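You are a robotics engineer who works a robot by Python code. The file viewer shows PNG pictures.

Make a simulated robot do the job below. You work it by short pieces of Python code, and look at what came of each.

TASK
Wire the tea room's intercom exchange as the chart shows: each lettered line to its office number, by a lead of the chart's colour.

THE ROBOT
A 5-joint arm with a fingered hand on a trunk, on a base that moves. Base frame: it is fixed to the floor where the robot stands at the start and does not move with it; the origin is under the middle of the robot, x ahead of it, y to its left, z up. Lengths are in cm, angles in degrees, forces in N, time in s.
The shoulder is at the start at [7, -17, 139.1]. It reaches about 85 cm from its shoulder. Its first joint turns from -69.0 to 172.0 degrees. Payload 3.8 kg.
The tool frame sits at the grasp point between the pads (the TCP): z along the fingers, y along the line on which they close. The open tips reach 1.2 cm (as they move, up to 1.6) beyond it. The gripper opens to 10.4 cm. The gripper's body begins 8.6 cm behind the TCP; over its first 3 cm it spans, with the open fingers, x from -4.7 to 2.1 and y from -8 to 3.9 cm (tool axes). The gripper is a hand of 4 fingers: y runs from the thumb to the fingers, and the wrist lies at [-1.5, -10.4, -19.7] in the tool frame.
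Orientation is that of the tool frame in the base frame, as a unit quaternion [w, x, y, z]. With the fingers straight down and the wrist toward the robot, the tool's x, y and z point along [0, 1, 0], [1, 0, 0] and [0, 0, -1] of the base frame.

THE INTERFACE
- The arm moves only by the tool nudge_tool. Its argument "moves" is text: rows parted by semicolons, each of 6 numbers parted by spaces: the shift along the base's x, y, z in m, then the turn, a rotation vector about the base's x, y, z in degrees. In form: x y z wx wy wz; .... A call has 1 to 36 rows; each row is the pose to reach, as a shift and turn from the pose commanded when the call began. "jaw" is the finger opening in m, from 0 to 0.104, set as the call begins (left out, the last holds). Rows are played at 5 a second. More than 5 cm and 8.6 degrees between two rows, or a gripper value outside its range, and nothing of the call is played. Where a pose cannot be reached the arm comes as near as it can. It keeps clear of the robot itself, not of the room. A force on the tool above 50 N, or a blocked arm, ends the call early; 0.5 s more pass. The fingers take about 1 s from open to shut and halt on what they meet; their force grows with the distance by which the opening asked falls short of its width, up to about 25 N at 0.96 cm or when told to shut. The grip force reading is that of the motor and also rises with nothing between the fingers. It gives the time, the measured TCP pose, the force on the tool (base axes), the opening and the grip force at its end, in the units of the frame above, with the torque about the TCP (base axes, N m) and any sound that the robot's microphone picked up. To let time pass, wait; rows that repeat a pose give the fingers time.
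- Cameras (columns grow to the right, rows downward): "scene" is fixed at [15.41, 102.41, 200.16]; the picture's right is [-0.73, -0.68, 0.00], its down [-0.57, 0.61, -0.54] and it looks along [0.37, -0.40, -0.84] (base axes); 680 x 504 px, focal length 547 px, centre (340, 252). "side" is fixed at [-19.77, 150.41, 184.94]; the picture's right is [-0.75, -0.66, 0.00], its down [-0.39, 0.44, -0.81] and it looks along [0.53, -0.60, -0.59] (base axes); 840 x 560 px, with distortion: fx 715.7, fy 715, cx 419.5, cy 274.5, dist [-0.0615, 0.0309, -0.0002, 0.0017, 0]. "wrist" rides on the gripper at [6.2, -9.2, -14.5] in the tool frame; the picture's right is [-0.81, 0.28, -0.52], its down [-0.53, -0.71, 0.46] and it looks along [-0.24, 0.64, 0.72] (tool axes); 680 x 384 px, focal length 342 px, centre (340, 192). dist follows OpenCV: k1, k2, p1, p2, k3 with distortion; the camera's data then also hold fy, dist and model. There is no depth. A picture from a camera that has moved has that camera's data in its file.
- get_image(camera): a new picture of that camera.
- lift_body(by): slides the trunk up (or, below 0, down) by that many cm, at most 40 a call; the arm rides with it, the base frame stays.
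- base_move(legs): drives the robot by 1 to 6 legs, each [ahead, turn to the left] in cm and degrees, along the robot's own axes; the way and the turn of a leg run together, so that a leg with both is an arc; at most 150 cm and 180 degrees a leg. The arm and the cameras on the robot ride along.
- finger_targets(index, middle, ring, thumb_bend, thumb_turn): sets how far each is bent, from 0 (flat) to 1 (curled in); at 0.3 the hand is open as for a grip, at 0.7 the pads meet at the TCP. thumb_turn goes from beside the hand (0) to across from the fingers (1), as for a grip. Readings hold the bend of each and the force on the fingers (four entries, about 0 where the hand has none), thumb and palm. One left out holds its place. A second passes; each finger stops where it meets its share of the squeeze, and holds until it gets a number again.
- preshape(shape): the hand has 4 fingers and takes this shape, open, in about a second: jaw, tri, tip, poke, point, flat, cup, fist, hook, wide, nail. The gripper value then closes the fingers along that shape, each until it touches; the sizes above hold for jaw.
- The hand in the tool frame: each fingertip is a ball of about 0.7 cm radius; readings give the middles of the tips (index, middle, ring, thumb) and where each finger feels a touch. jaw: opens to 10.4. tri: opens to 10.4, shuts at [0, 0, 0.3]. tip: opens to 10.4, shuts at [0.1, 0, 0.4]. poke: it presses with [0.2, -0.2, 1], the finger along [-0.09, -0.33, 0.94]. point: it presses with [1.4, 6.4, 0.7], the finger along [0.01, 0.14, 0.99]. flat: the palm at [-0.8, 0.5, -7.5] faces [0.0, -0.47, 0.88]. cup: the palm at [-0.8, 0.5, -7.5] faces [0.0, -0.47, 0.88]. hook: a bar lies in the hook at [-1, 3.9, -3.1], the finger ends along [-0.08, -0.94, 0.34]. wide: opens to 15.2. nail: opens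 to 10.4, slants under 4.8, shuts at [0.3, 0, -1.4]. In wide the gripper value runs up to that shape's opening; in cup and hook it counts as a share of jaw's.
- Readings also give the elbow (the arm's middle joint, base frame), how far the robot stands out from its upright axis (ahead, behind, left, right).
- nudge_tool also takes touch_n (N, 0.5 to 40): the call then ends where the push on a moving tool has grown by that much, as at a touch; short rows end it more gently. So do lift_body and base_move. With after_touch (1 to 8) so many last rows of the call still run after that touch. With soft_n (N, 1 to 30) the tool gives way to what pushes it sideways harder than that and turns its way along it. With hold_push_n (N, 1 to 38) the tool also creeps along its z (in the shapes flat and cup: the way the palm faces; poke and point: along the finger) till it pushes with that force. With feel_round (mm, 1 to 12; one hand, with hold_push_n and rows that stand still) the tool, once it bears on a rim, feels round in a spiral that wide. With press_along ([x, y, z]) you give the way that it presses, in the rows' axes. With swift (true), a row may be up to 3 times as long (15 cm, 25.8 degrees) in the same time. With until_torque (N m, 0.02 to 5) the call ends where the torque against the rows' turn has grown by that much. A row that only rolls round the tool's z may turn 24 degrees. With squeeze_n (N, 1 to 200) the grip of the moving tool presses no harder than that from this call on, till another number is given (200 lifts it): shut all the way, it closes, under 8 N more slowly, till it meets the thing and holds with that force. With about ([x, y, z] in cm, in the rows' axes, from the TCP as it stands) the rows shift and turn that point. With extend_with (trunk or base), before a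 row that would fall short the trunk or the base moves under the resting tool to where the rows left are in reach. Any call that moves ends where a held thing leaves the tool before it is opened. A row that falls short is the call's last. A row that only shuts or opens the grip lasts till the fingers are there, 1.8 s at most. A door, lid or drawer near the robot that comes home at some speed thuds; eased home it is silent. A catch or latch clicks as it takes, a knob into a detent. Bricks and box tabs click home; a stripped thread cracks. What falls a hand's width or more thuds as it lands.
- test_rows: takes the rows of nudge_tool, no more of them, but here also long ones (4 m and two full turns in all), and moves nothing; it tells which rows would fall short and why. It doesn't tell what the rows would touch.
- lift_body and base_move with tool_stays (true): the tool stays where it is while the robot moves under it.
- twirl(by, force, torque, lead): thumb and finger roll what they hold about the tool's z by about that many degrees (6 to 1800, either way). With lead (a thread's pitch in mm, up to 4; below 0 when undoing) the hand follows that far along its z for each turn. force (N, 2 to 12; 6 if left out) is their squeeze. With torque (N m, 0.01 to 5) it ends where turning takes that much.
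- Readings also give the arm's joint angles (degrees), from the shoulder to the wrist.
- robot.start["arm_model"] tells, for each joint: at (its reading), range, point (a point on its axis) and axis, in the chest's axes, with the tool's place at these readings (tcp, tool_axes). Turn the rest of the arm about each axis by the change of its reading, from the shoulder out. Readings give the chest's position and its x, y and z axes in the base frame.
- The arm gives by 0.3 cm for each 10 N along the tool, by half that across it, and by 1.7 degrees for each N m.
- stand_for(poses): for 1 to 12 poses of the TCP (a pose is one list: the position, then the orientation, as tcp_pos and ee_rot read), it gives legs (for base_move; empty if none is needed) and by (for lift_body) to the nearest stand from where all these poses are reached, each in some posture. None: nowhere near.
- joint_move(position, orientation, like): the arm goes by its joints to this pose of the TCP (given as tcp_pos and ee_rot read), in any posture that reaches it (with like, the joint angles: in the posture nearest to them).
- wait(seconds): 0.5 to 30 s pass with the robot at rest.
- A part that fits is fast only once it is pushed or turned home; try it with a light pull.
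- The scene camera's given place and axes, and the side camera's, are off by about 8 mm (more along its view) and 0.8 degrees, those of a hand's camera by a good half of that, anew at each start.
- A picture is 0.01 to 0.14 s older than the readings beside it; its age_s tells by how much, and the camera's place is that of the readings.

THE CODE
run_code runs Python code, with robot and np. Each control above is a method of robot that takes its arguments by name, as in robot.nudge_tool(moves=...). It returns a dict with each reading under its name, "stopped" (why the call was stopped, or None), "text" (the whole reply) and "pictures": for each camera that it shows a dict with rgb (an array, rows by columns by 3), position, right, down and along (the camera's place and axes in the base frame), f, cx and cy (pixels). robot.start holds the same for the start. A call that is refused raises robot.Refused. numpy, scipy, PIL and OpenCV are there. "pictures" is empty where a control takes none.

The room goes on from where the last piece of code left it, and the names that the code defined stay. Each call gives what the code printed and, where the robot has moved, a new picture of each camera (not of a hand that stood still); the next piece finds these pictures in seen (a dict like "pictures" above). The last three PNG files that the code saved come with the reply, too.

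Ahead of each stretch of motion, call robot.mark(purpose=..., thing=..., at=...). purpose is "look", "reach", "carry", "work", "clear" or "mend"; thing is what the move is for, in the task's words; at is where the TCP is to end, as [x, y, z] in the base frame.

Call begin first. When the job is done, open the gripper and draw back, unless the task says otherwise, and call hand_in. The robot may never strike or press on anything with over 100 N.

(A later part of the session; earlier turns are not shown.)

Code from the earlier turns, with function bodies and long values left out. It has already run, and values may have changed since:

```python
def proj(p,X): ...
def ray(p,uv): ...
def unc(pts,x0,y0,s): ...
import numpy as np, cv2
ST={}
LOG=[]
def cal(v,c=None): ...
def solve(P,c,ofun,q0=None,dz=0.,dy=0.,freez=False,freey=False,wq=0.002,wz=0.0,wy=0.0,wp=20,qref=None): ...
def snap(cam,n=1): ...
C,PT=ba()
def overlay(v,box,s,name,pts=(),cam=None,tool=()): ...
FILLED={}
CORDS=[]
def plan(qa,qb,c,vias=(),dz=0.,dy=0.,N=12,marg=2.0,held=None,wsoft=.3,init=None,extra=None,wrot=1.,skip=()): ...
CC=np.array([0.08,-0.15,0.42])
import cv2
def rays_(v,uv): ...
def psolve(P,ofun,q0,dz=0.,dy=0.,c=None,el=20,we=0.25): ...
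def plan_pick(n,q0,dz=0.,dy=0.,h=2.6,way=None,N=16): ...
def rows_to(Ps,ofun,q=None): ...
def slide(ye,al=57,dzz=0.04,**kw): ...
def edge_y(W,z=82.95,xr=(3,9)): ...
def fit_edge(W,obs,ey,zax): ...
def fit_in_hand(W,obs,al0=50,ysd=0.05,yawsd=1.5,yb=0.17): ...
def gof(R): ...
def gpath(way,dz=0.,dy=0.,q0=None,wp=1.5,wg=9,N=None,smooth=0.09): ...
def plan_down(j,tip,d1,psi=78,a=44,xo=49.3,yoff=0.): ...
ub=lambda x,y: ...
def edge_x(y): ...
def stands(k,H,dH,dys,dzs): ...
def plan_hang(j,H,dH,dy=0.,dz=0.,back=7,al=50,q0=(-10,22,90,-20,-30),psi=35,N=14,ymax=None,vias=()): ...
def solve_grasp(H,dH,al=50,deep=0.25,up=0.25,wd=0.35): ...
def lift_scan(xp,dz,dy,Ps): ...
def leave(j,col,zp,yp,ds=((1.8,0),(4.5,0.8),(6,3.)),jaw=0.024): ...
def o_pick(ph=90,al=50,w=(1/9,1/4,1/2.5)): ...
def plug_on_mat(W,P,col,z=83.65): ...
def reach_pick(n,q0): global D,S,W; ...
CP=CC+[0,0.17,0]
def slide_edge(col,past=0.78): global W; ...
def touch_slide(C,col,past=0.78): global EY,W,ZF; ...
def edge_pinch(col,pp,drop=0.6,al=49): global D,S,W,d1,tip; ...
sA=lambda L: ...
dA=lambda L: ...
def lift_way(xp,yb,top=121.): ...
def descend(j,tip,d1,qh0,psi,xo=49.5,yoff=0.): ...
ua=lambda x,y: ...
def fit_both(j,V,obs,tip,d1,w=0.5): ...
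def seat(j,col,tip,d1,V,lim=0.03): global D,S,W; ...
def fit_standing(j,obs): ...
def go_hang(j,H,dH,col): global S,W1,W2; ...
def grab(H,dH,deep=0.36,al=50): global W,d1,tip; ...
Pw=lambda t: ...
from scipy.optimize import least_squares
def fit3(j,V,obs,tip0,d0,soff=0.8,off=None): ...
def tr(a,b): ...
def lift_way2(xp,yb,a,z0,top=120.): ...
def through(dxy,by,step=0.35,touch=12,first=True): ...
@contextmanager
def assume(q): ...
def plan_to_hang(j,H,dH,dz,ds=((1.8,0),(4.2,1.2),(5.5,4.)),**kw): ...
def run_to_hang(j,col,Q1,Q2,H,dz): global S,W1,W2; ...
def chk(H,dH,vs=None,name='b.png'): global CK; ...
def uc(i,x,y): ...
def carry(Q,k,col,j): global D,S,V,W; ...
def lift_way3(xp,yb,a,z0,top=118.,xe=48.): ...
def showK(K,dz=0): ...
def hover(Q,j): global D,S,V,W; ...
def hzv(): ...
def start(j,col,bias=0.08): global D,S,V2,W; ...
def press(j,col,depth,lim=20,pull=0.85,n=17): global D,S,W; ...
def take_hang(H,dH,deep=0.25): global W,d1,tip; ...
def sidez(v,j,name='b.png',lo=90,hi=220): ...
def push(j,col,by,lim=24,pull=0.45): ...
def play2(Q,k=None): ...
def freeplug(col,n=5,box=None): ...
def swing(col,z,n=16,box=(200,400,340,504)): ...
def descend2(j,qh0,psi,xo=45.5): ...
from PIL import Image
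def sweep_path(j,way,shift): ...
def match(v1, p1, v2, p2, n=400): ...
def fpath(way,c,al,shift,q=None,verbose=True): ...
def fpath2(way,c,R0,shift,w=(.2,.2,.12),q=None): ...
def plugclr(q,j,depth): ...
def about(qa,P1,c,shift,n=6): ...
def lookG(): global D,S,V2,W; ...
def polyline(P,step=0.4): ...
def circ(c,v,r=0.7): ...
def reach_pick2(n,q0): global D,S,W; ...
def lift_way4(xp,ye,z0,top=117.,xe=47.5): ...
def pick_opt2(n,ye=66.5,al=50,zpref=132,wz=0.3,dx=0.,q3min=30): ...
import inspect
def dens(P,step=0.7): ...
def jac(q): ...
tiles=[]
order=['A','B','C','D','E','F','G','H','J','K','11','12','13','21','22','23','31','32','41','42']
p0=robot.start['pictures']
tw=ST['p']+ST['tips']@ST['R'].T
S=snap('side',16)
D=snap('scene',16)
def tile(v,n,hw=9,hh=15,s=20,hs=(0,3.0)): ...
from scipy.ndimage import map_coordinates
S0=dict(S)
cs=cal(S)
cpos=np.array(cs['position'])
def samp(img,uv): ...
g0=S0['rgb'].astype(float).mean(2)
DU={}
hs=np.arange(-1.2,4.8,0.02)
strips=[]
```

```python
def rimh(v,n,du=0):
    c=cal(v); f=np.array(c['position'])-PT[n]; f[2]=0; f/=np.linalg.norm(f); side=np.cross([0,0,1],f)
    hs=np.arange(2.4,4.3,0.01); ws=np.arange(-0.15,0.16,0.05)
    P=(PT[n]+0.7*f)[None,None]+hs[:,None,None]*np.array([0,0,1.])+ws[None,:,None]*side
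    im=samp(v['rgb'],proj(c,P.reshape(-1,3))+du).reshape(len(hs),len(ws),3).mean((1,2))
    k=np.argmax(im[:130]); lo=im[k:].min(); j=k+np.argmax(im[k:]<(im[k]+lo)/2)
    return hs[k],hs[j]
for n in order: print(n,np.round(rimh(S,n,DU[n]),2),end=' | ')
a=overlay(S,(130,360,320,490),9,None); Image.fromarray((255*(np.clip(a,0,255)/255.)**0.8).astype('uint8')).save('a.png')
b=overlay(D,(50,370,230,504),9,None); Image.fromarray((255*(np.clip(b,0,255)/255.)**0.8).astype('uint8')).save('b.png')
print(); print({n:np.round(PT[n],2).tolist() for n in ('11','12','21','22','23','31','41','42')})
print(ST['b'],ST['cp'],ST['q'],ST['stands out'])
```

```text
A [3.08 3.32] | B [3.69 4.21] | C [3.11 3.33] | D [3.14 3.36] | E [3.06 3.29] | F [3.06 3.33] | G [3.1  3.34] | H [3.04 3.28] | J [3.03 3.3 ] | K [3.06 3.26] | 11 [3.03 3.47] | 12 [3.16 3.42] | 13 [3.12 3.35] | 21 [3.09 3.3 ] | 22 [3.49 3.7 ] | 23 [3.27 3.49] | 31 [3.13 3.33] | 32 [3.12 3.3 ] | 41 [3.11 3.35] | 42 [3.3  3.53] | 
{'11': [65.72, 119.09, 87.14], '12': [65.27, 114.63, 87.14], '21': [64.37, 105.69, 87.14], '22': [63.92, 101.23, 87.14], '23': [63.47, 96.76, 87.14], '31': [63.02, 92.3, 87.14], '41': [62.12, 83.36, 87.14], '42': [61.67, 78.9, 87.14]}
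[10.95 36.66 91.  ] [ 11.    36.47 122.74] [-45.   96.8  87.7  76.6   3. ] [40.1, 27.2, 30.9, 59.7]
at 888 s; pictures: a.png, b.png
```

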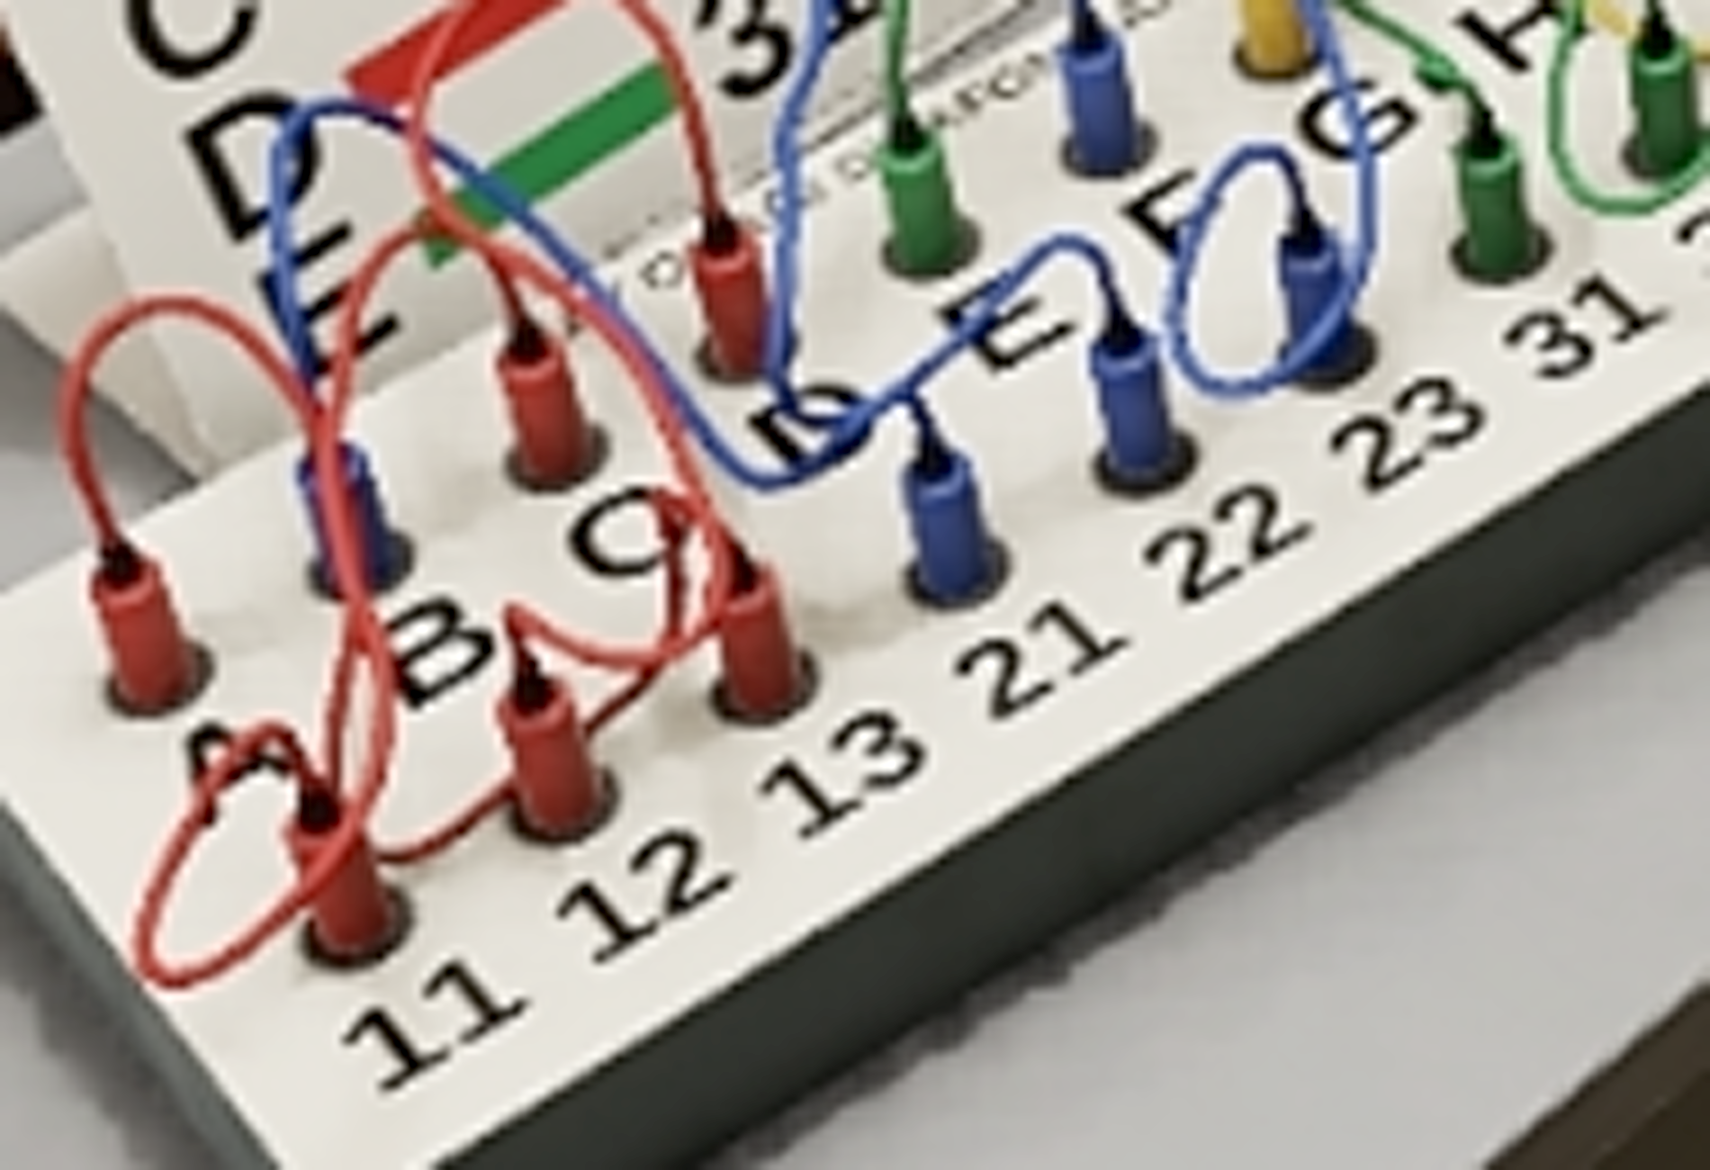

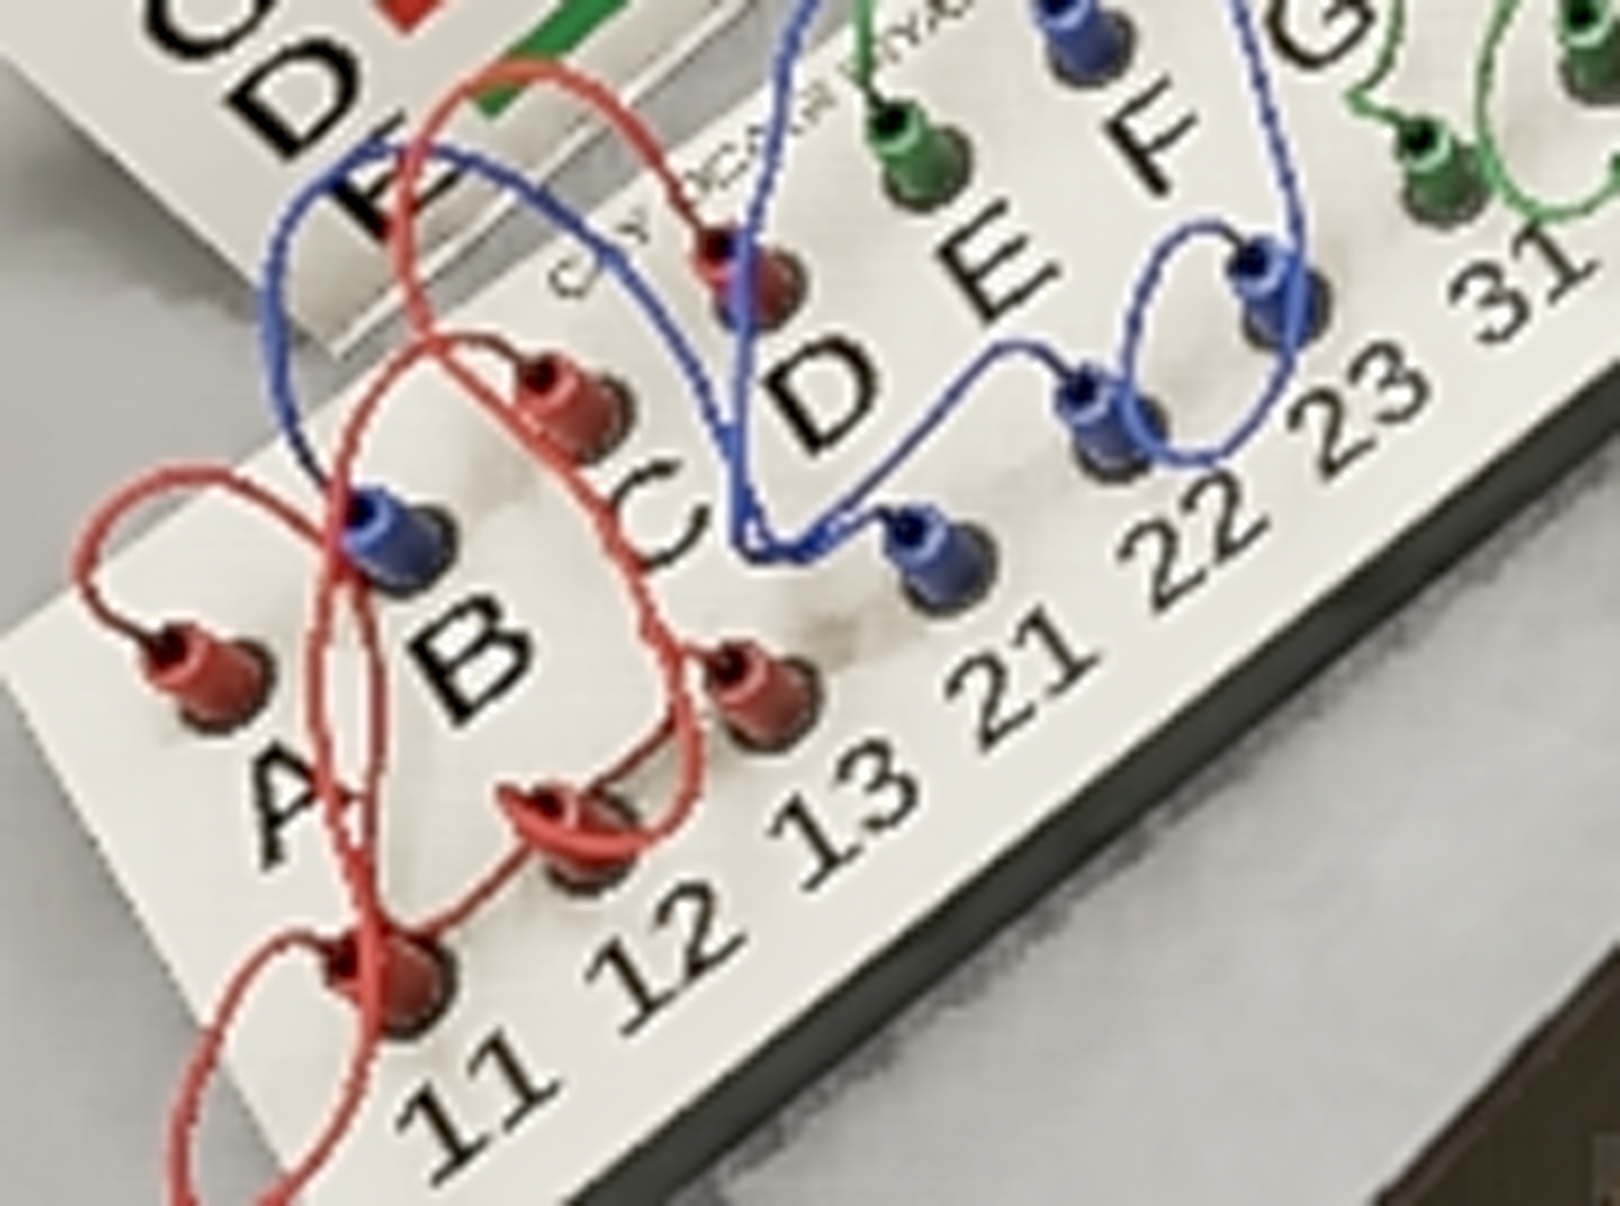

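```python
P=np.vstack([np.array(c) for c in CORDS])
a=overlay(S,(130,300,370,490),7,None,pts=P); Image.fromarray(a).save('a.png')
b=overlay(D,(50,300,280,504),7,None,pts=P); Image.fromarray(b).save('b.png')
print(np.round(np.array(CORDS[6])[:50:3],1).tolist()); print(np.round(np.array(CORDS[2])[::-1][:50:3],1).tolist())
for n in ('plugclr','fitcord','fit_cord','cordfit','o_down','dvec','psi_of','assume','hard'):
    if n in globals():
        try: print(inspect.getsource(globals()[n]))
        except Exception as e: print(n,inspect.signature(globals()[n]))
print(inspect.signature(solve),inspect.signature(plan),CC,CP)
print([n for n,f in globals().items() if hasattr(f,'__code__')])
```

```text
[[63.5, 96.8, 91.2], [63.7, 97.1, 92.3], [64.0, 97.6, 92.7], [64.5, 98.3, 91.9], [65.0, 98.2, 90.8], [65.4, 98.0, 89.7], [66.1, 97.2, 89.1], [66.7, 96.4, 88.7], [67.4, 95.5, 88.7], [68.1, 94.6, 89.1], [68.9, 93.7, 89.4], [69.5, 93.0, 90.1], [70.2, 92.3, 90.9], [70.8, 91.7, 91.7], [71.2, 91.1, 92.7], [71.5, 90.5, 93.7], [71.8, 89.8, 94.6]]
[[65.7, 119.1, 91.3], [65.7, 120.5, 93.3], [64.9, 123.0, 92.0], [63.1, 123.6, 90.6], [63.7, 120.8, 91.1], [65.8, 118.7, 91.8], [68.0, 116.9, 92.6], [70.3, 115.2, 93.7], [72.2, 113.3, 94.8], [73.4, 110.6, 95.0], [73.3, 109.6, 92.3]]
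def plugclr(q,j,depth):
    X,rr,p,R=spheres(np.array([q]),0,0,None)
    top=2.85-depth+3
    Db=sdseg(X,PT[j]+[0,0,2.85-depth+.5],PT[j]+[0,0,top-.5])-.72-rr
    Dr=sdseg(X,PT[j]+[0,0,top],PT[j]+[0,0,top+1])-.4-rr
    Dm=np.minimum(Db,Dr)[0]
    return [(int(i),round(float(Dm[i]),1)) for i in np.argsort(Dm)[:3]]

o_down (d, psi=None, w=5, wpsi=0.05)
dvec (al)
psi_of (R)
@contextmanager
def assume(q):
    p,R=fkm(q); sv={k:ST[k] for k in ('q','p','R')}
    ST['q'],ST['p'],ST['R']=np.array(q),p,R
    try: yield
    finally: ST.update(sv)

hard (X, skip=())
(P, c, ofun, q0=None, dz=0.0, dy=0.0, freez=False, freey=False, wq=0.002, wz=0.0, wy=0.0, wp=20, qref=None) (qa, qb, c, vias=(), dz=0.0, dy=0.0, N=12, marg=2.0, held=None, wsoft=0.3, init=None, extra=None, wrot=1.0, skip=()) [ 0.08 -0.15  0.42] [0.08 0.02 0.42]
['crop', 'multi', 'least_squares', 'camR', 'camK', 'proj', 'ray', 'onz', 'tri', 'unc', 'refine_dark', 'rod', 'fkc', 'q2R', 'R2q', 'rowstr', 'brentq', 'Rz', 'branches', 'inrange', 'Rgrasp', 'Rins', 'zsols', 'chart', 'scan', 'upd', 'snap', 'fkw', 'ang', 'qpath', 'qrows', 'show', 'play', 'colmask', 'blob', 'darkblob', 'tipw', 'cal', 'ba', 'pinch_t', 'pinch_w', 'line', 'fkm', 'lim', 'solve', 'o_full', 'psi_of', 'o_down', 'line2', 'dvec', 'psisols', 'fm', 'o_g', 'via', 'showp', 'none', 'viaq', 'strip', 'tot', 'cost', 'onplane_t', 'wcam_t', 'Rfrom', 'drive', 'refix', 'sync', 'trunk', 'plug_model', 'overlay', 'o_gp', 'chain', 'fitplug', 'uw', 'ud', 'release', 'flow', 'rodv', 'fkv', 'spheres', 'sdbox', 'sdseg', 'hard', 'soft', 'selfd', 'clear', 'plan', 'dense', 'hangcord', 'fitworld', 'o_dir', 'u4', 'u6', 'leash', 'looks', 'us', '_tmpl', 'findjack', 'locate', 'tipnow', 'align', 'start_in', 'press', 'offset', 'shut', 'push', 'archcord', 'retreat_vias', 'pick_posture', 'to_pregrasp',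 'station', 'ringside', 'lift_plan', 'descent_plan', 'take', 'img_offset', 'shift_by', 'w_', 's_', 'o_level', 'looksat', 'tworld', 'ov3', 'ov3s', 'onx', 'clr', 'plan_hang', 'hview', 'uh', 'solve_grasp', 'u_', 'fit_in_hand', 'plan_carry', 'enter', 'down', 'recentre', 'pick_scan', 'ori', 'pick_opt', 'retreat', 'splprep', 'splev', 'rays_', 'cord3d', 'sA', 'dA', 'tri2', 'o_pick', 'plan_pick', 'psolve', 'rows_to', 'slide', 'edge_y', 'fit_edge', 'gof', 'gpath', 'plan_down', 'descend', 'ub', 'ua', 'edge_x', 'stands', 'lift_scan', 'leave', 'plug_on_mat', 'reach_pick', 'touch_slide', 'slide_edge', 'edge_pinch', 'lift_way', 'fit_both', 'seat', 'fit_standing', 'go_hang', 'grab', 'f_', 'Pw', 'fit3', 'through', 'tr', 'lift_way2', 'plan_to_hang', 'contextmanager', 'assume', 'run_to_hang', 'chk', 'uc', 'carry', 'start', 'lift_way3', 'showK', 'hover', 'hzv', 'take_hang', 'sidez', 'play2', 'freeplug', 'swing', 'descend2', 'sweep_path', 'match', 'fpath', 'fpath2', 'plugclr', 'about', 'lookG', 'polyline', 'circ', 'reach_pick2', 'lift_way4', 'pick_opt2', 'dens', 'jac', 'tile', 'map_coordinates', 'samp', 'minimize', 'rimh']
at 888 s; pictures: a.png, b.png
```

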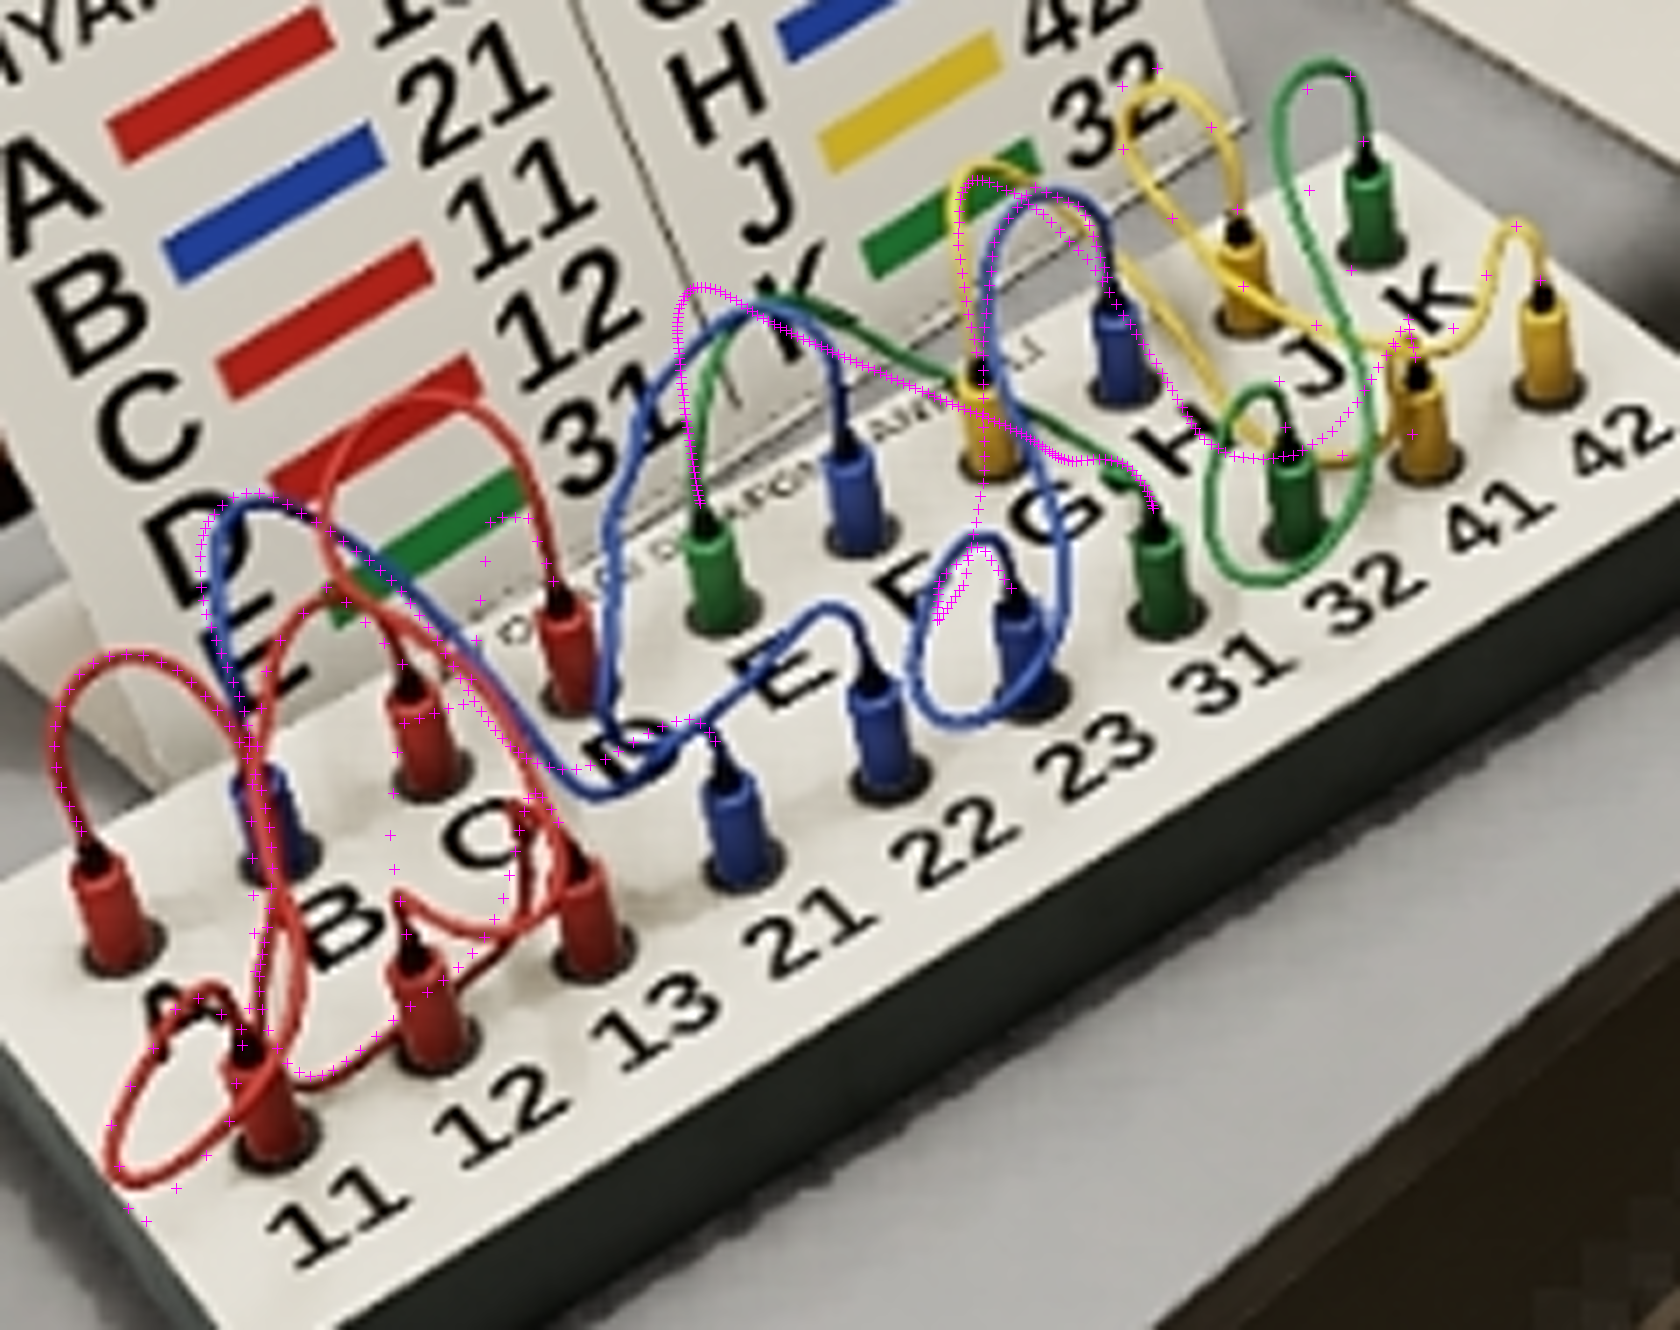

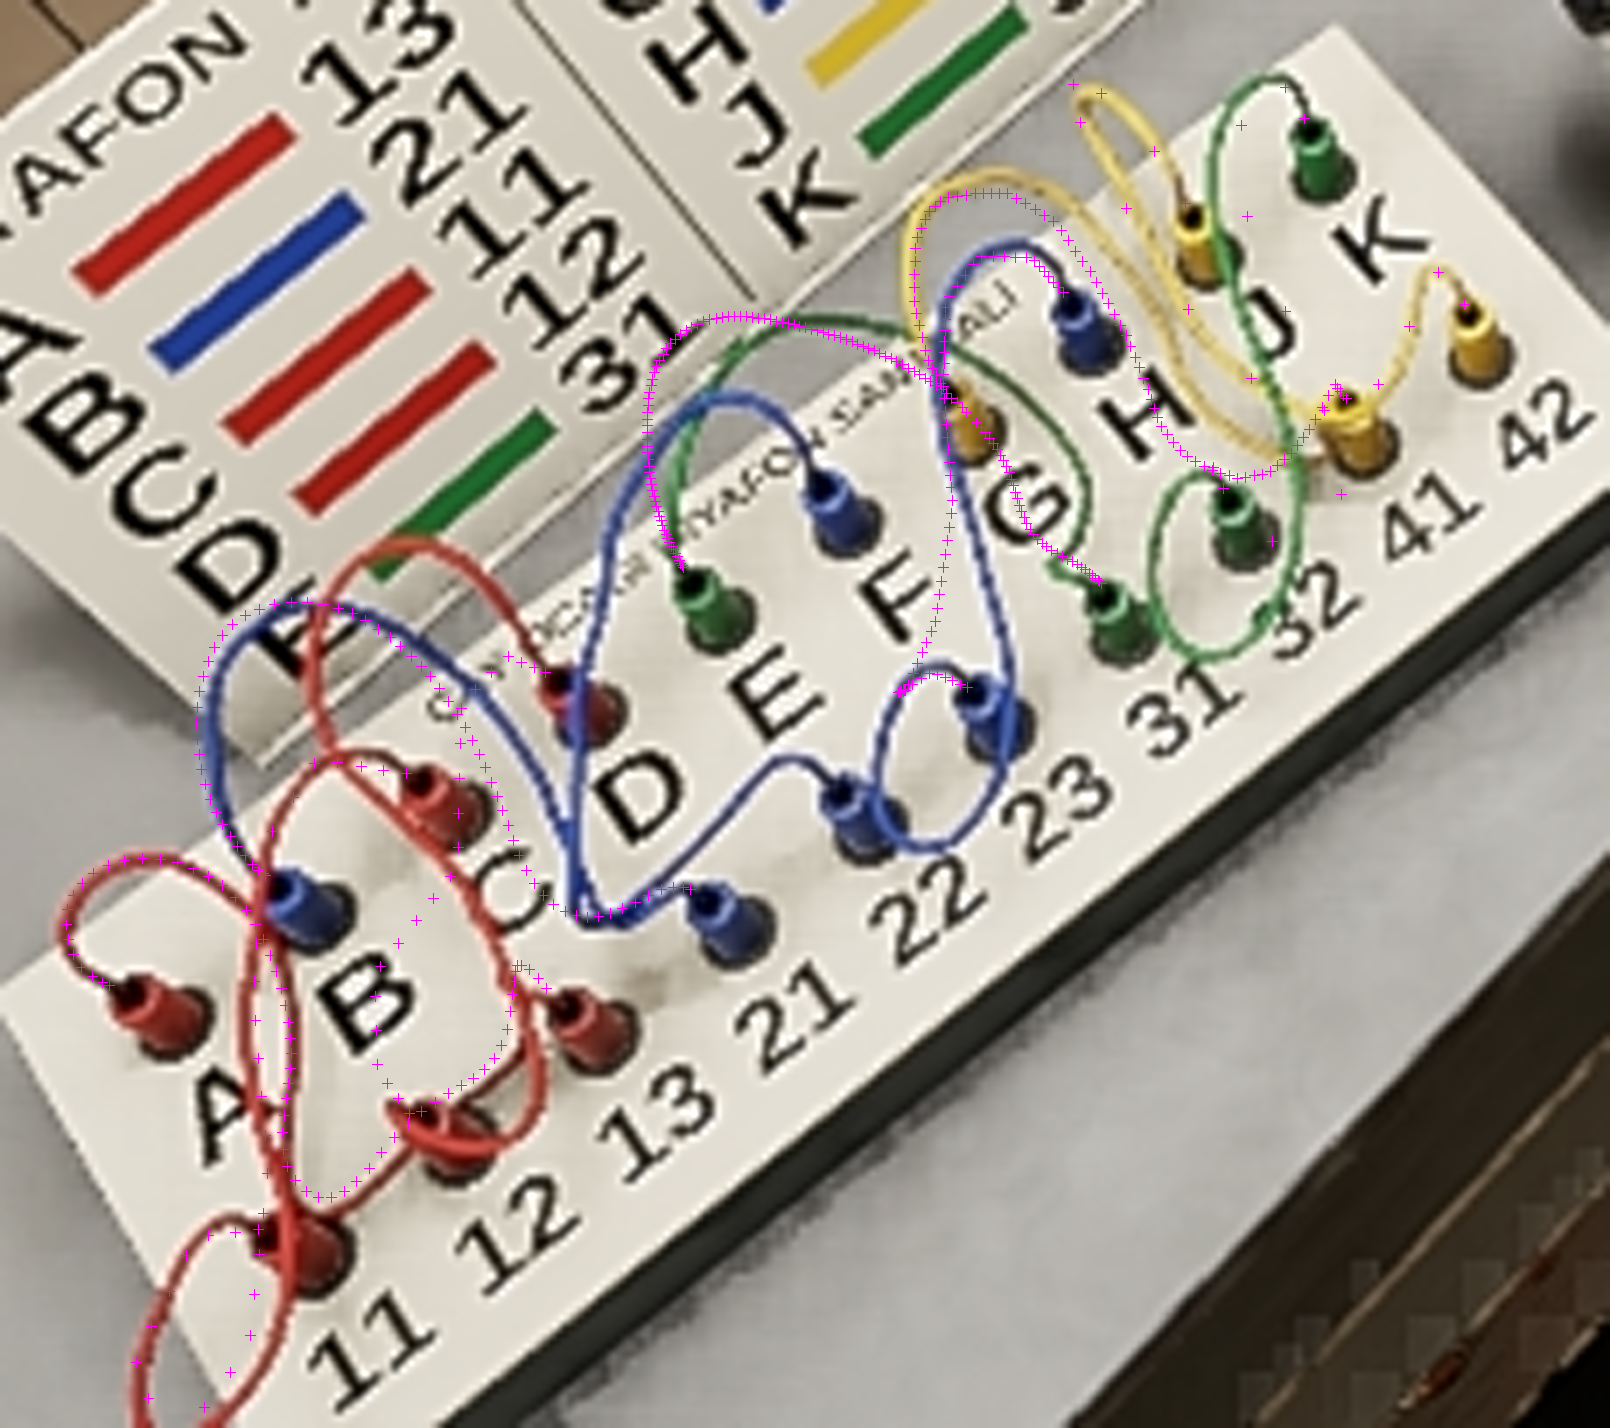

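```python
def resamp(p,n):
    p=np.array(p,float); s=np.r_[0,np.cumsum(np.linalg.norm(np.diff(p,axis=0),axis=1))]; t=np.linspace(0,s[-1],n)
    return np.array([np.interp(t,s,p[:,i]) for i in range(p.shape[1])]).T
def dtw(A,B):
    C=np.linalg.norm(A[:,None]-B[None],axis=-1)**2; n,m=C.shape; Dd=np.full((n,m),1e18); Dd[0,0]=C[0,0]
    return C
def fitcord2(j,k,ps,pd,N=44,L=None):
    cS,cD=cal(S),cal(D)
    a=resamp(unc(ps,130,300,7),120); b=resamp(unc(pd,50,300,7),120)
    ra=ray(cS,a); rb=ray(cD,b); oa=np.array(cS['position']); ob=np.array(cD['position'])
    nn=np.cross(ra[:,None],rb[None]); nn/=np.linalg.norm(nn,axis=-1,keepdims=True); C=(nn@(oa-ob))**2
    w0=oa-ob; bb=ra@rb.T; dd_=(ra@w0)[:,None]; ee=(rb@w0)[None]; ta=(bb*ee-dd_)/(1-bb**2); X=oa+ta[...,None]*ra[:,None]
    C=C+np.maximum(0,87.3-X[...,2])**2+np.maximum(0,X[...,2]-98)**2+0.002
    n=120; Dd=np.full((n,n),1e18); Dd[0,0]=0; Bk=np.zeros((n,n,2),int)
    for i in range(n):
        for l in range(n):
            for di,dl in ((1,1),(1,0),(0,1)):
                if i>=di and l>=dl:
                    v=Dd[i-di,l-dl]+C[i,l]*(di+dl)+(0 if di==dl else 0.01)
                    if v<Dd[i,l]: Dd[i,l]=v; Bk[i,l]=(di,dl)
    i=l=n-1; path=[]
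    while i or l: path.append(X[i,l]); di,dl=Bk[i,l]; i-=di; l-=dl
    P0=resamp([PT[j]+[0,0,4.1]]+path[::-1][3:-3]+[PT[k]+[0,0,4.1]],N)
    A2=resamp(a,600); B2=resamp(b,600)
    P=P0.copy()
    for it in range(5):
        ass=[]
        for c,curve in ((cS,A2),(cD,B2)):
            u=proj(c,P); s=np.r_[0,np.cumsum(np.linalg.norm(np.diff(u,axis=0),axis=1))]; s/=s[-1]
            dist=np.linalg.norm(u[:,None]-curve[None],axis=-1)+np.maximum(0,np.abs(s[:,None]-np.linspace(0,1,600)[None])-0.06)*100
            ii=dist.argmin(1); tg=np.gradient(curve,axis=0)[ii]; tg/=np.linalg.norm(tg,axis=1,keepdims=True); ass.append((c,curve[ii],tg))
        def res(x):
            Q_=np.vstack([P0[0],x.reshape(-1,3),P0[-1]]); o=[]
            for c,u0,tg in ass:
                e=proj(c,Q_)-u0; o+= [(e[:,0]*tg[:,1]-e[:,1]*tg[:,0])/0.3,(e*tg).sum(1)/2.5]
            seg=np.linalg.norm(np.diff(Q_,axis=0),axis=1)
            o+=[(seg-(seg.mean() if L is None else L/(N-1)))/0.04,(np.diff(Q_,2,axis=0)/0.12).ravel(),(Q_[1]-Q_[0])[:2]/0.1,(Q_[-2]-Q_[-1])[:2]/0.1,np.maximum(0,87.35-Q_[:,2])/0.05]
            return np.concatenate(o)
        s_f=least_squares(res,P[1:-1].ravel(),max_nfev=12); P=np.vstack([P0[0],s_f.x.reshape(-1,3),P0[-1]])
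    print(j,k,'len %.1f cost %.0f'%(np.linalg.norm(np.diff(P,axis=0),axis=1).sum(),s_f.cost),'zmax %.1f'%P[:,2].max())
    return P
NC={}
NC['23']=fitcord2('23','H',[(1015,590),(1005,555),(985,538),(955,555),(925,610),(913,665),(922,705),(960,725),(1005,710),(1045,665),(1063,600),(1058,520),(1035,455),(1005,390),(990,320),(995,250),(1025,200),(1060,193),(1095,220),(1110,280)],
 [(967,685),(955,672),(930,667),(900,690),(882,740),(876,790),(892,830),(928,851),(965,830),(998,780),(1010,710),(1000,640),(975,530),(950,430),(940,360),(948,300),(975,258),(1015,243),(1050,262),(1066,292)])
NC['22']=fitcord2('22','F',[(866,650),(855,622),(830,606),(795,630),(750,680),(700,725),(650,748),(615,735),(603,700),(608,620),(610,530),(630,450),(665,375),(710,325),(760,303),(805,322),(835,375),(845,435)],
 [(833,785),(815,768),(788,758),(755,790),(700,850),(650,900),(610,918),(585,905),(577,850),(578,740),(592,630),(615,520),(650,440),(700,400),(745,397),(790,425),(816,472)])
NC['11']=fitcord2('11','C',[(241,1028),(230,998),(208,988),(170,1015),(135,1075),(112,1140),(115,1175),(140,1183),(200,1150),(255,1095),(290,1035),(300,970),(285,900),(262,830),(258,750),(275,660),(310,610),(345,595),(385,620),(405,668)],
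 [(260,1235),(238,1220),(205,1235),(165,1300),(138,1370),(137,1420),(150,1447),(185,1448),(225,1420),(265,1365),(288,1295),(290,1220),(272,1150),(250,1060),(248,980),(262,880),(290,795),(335,757),(380,752),(413,774)])
NC['12']=fitcord2('12','D',[(411,932),(403,900),(400,893),(430,918),(485,935),(540,915),(562,880),(550,820),(510,740),(455,665),(390,612),(345,580),(325,530),(332,470),(370,420),(425,394),(480,415),(525,480),(556,580)],
 [(417,1112),(395,1108),(410,1130),(460,1152),(510,1142),(540,1100),(530,1020),(495,935),(440,860),(380,800),(335,755),(316,690),(320,620),(355,562),(405,540),(455,558),(510,615),(549,672)])
NC['32']=fitcord2('32','K',[(1284,425),(1275,392),(1258,385),(1228,420),(1210,480),(1213,545),(1250,580),(1300,570),(1345,520),(1367,450),(1360,370),(1335,300),(1300,220),(1280,140),(1290,85),(1325,63),(1355,85),(1364,142)],
 [(1225,492),(1212,478),(1190,478),(1163,520),(1153,575),(1168,635),(1210,658),(1255,635),(1285,580),(1298,500),(1282,420),(1250,330),(1222,250),(1213,180),(1228,115),(1265,78),(1292,88),(1306,118)])
NC['31']=fitcord2('31','E',[(1152,508),(1140,485),(1118,480),(1100,462),(1040,420),(950,375),(870,335),(800,298),(760,305),(720,350),(700,420),(701,502)],
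 [(1098,587),(1075,580),(1052,570),(1075,545),(1085,500),(1060,440),(1000,380),(930,342),(850,322),(790,322),(735,350),(695,410),(678,490),(686,570)])
for n in ('23','22','11'): print(n,np.round(NC[n][:26]-PT[n],1).tolist())
P=np.vstack(list(NC.values()))
Image.fromarray(overlay(S,(130,300,370,490),6,None,pts=P)).save('a.png'); Image.fromarray(overlay(D,(50,300,280,504),6,None,pts=P)).save('b.png')
```

```text
23 H len 31.2 cost 77 zmax 94.7
22 F len 30.0 cost 71 zmax 94.7
11 C len 31.9 cost 61 zmax 95.5
12 D len 31.4 cost 68 zmax 96.1
32 K len 31.7 cost 71 zmax 95.1
31 E len 29.4 cost 80 zmax 92.8
23 [[0.0, 0.0, 4.1], [0.1, 0.0, 4.8], [0.3, 0.2, 5.5], [0.5, 0.8, 5.8], [0.5, 1.5, 5.7], [0.3, 2.1, 5.4], [0.1, 2.7, 5.1], [-0.2, 3.2, 4.7], [-0.6, 3.7, 4.3], [-1.1, 4.0, 3.9], [-1.8, 4.0, 3.7], [-2.5, 3.8, 3.6], [-2.9, 3.2, 3.7], [-3.1, 2.5, 3.9], [-3.1, 1.9, 4.1], [-2.9, 1.2, 4.4], [-2.6, 0.6, 4.7], [-2.2, 0.1, 5.1], [-1.8, -0.4, 5.4], [-1.2, -0.8, 5.7], [-0.7, -1.3, 5.9], [-0.0, -1.6, 6.0], [0.6, -1.9, 6.1], [1.3, -2.3, 6.1], [1.9, -2.6, 6.1], [2.6, -2.9, 6.0]]
22 [[0.0, 0.0, 4.1], [0.0, -0.0, 4.8], [0.2, 0.0, 5.5], [0.5, 0.3, 6.0], [0.7, 0.9, 6.2], [0.7, 1.5, 6.1], [0.8, 2.2, 5.9], [0.8, 2.9, 5.6], [0.8, 3.5, 5.4], [0.8, 4.2, 5.2], [0.8, 4.9, 5.2], [0.8, 5.6, 5.3], [1.0, 6.2, 5.5], [1.4, 6.6, 5.9], [1.9, 6.5, 6.4], [2.4, 6.1, 6.7], [2.9, 5.7, 7.0], [3.4, 5.2, 7.2], [3.9, 4.8, 7.4], [4.4, 4.4, 7.4], [5.0, 4.0, 7.4], [5.6, 3.5, 7.3], [6.1, 3.1, 7.1], [6.7, 2.7, 7.0], [7.2, 2.3, 6.8], [7.7, 1.8, 6.7]]
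11 [[0.0, 0.0, 4.1], [0.0, 0.0, 4.8], [0.0, 0.2, 5.6], [-0.1, 0.6, 6.1], [-0.3, 1.3, 6.3], [-0.5, 1.9, 6.3], [-0.7, 2.6, 6.1], [-1.0, 3.2, 5.8], [-1.3, 3.8, 5.5], [-1.8, 4.3, 5.3], [-2.4, 4.7, 5.3], [-3.1, 4.7, 5.4], [-3.7, 4.3, 5.7], [-4.1, 3.8, 6.0], [-4.3, 3.1, 6.3], [-4.3, 2.4, 6.6], [-4.2, 1.7, 6.7], [-4.0, 1.0, 6.9], [-3.6, 0.4, 7.0], [-3.1, -0.2, 7.1], [-2.6, -0.7, 7.3], [-2.0, -1.1, 7.4], [-1.3, -1.4, 7.5], [-0.7, -1.7, 7.7], [0.0, -2.0, 7.8], [0.7, -2.3, 7.9]]
at 888 s; pictures: a.png, b.png
```

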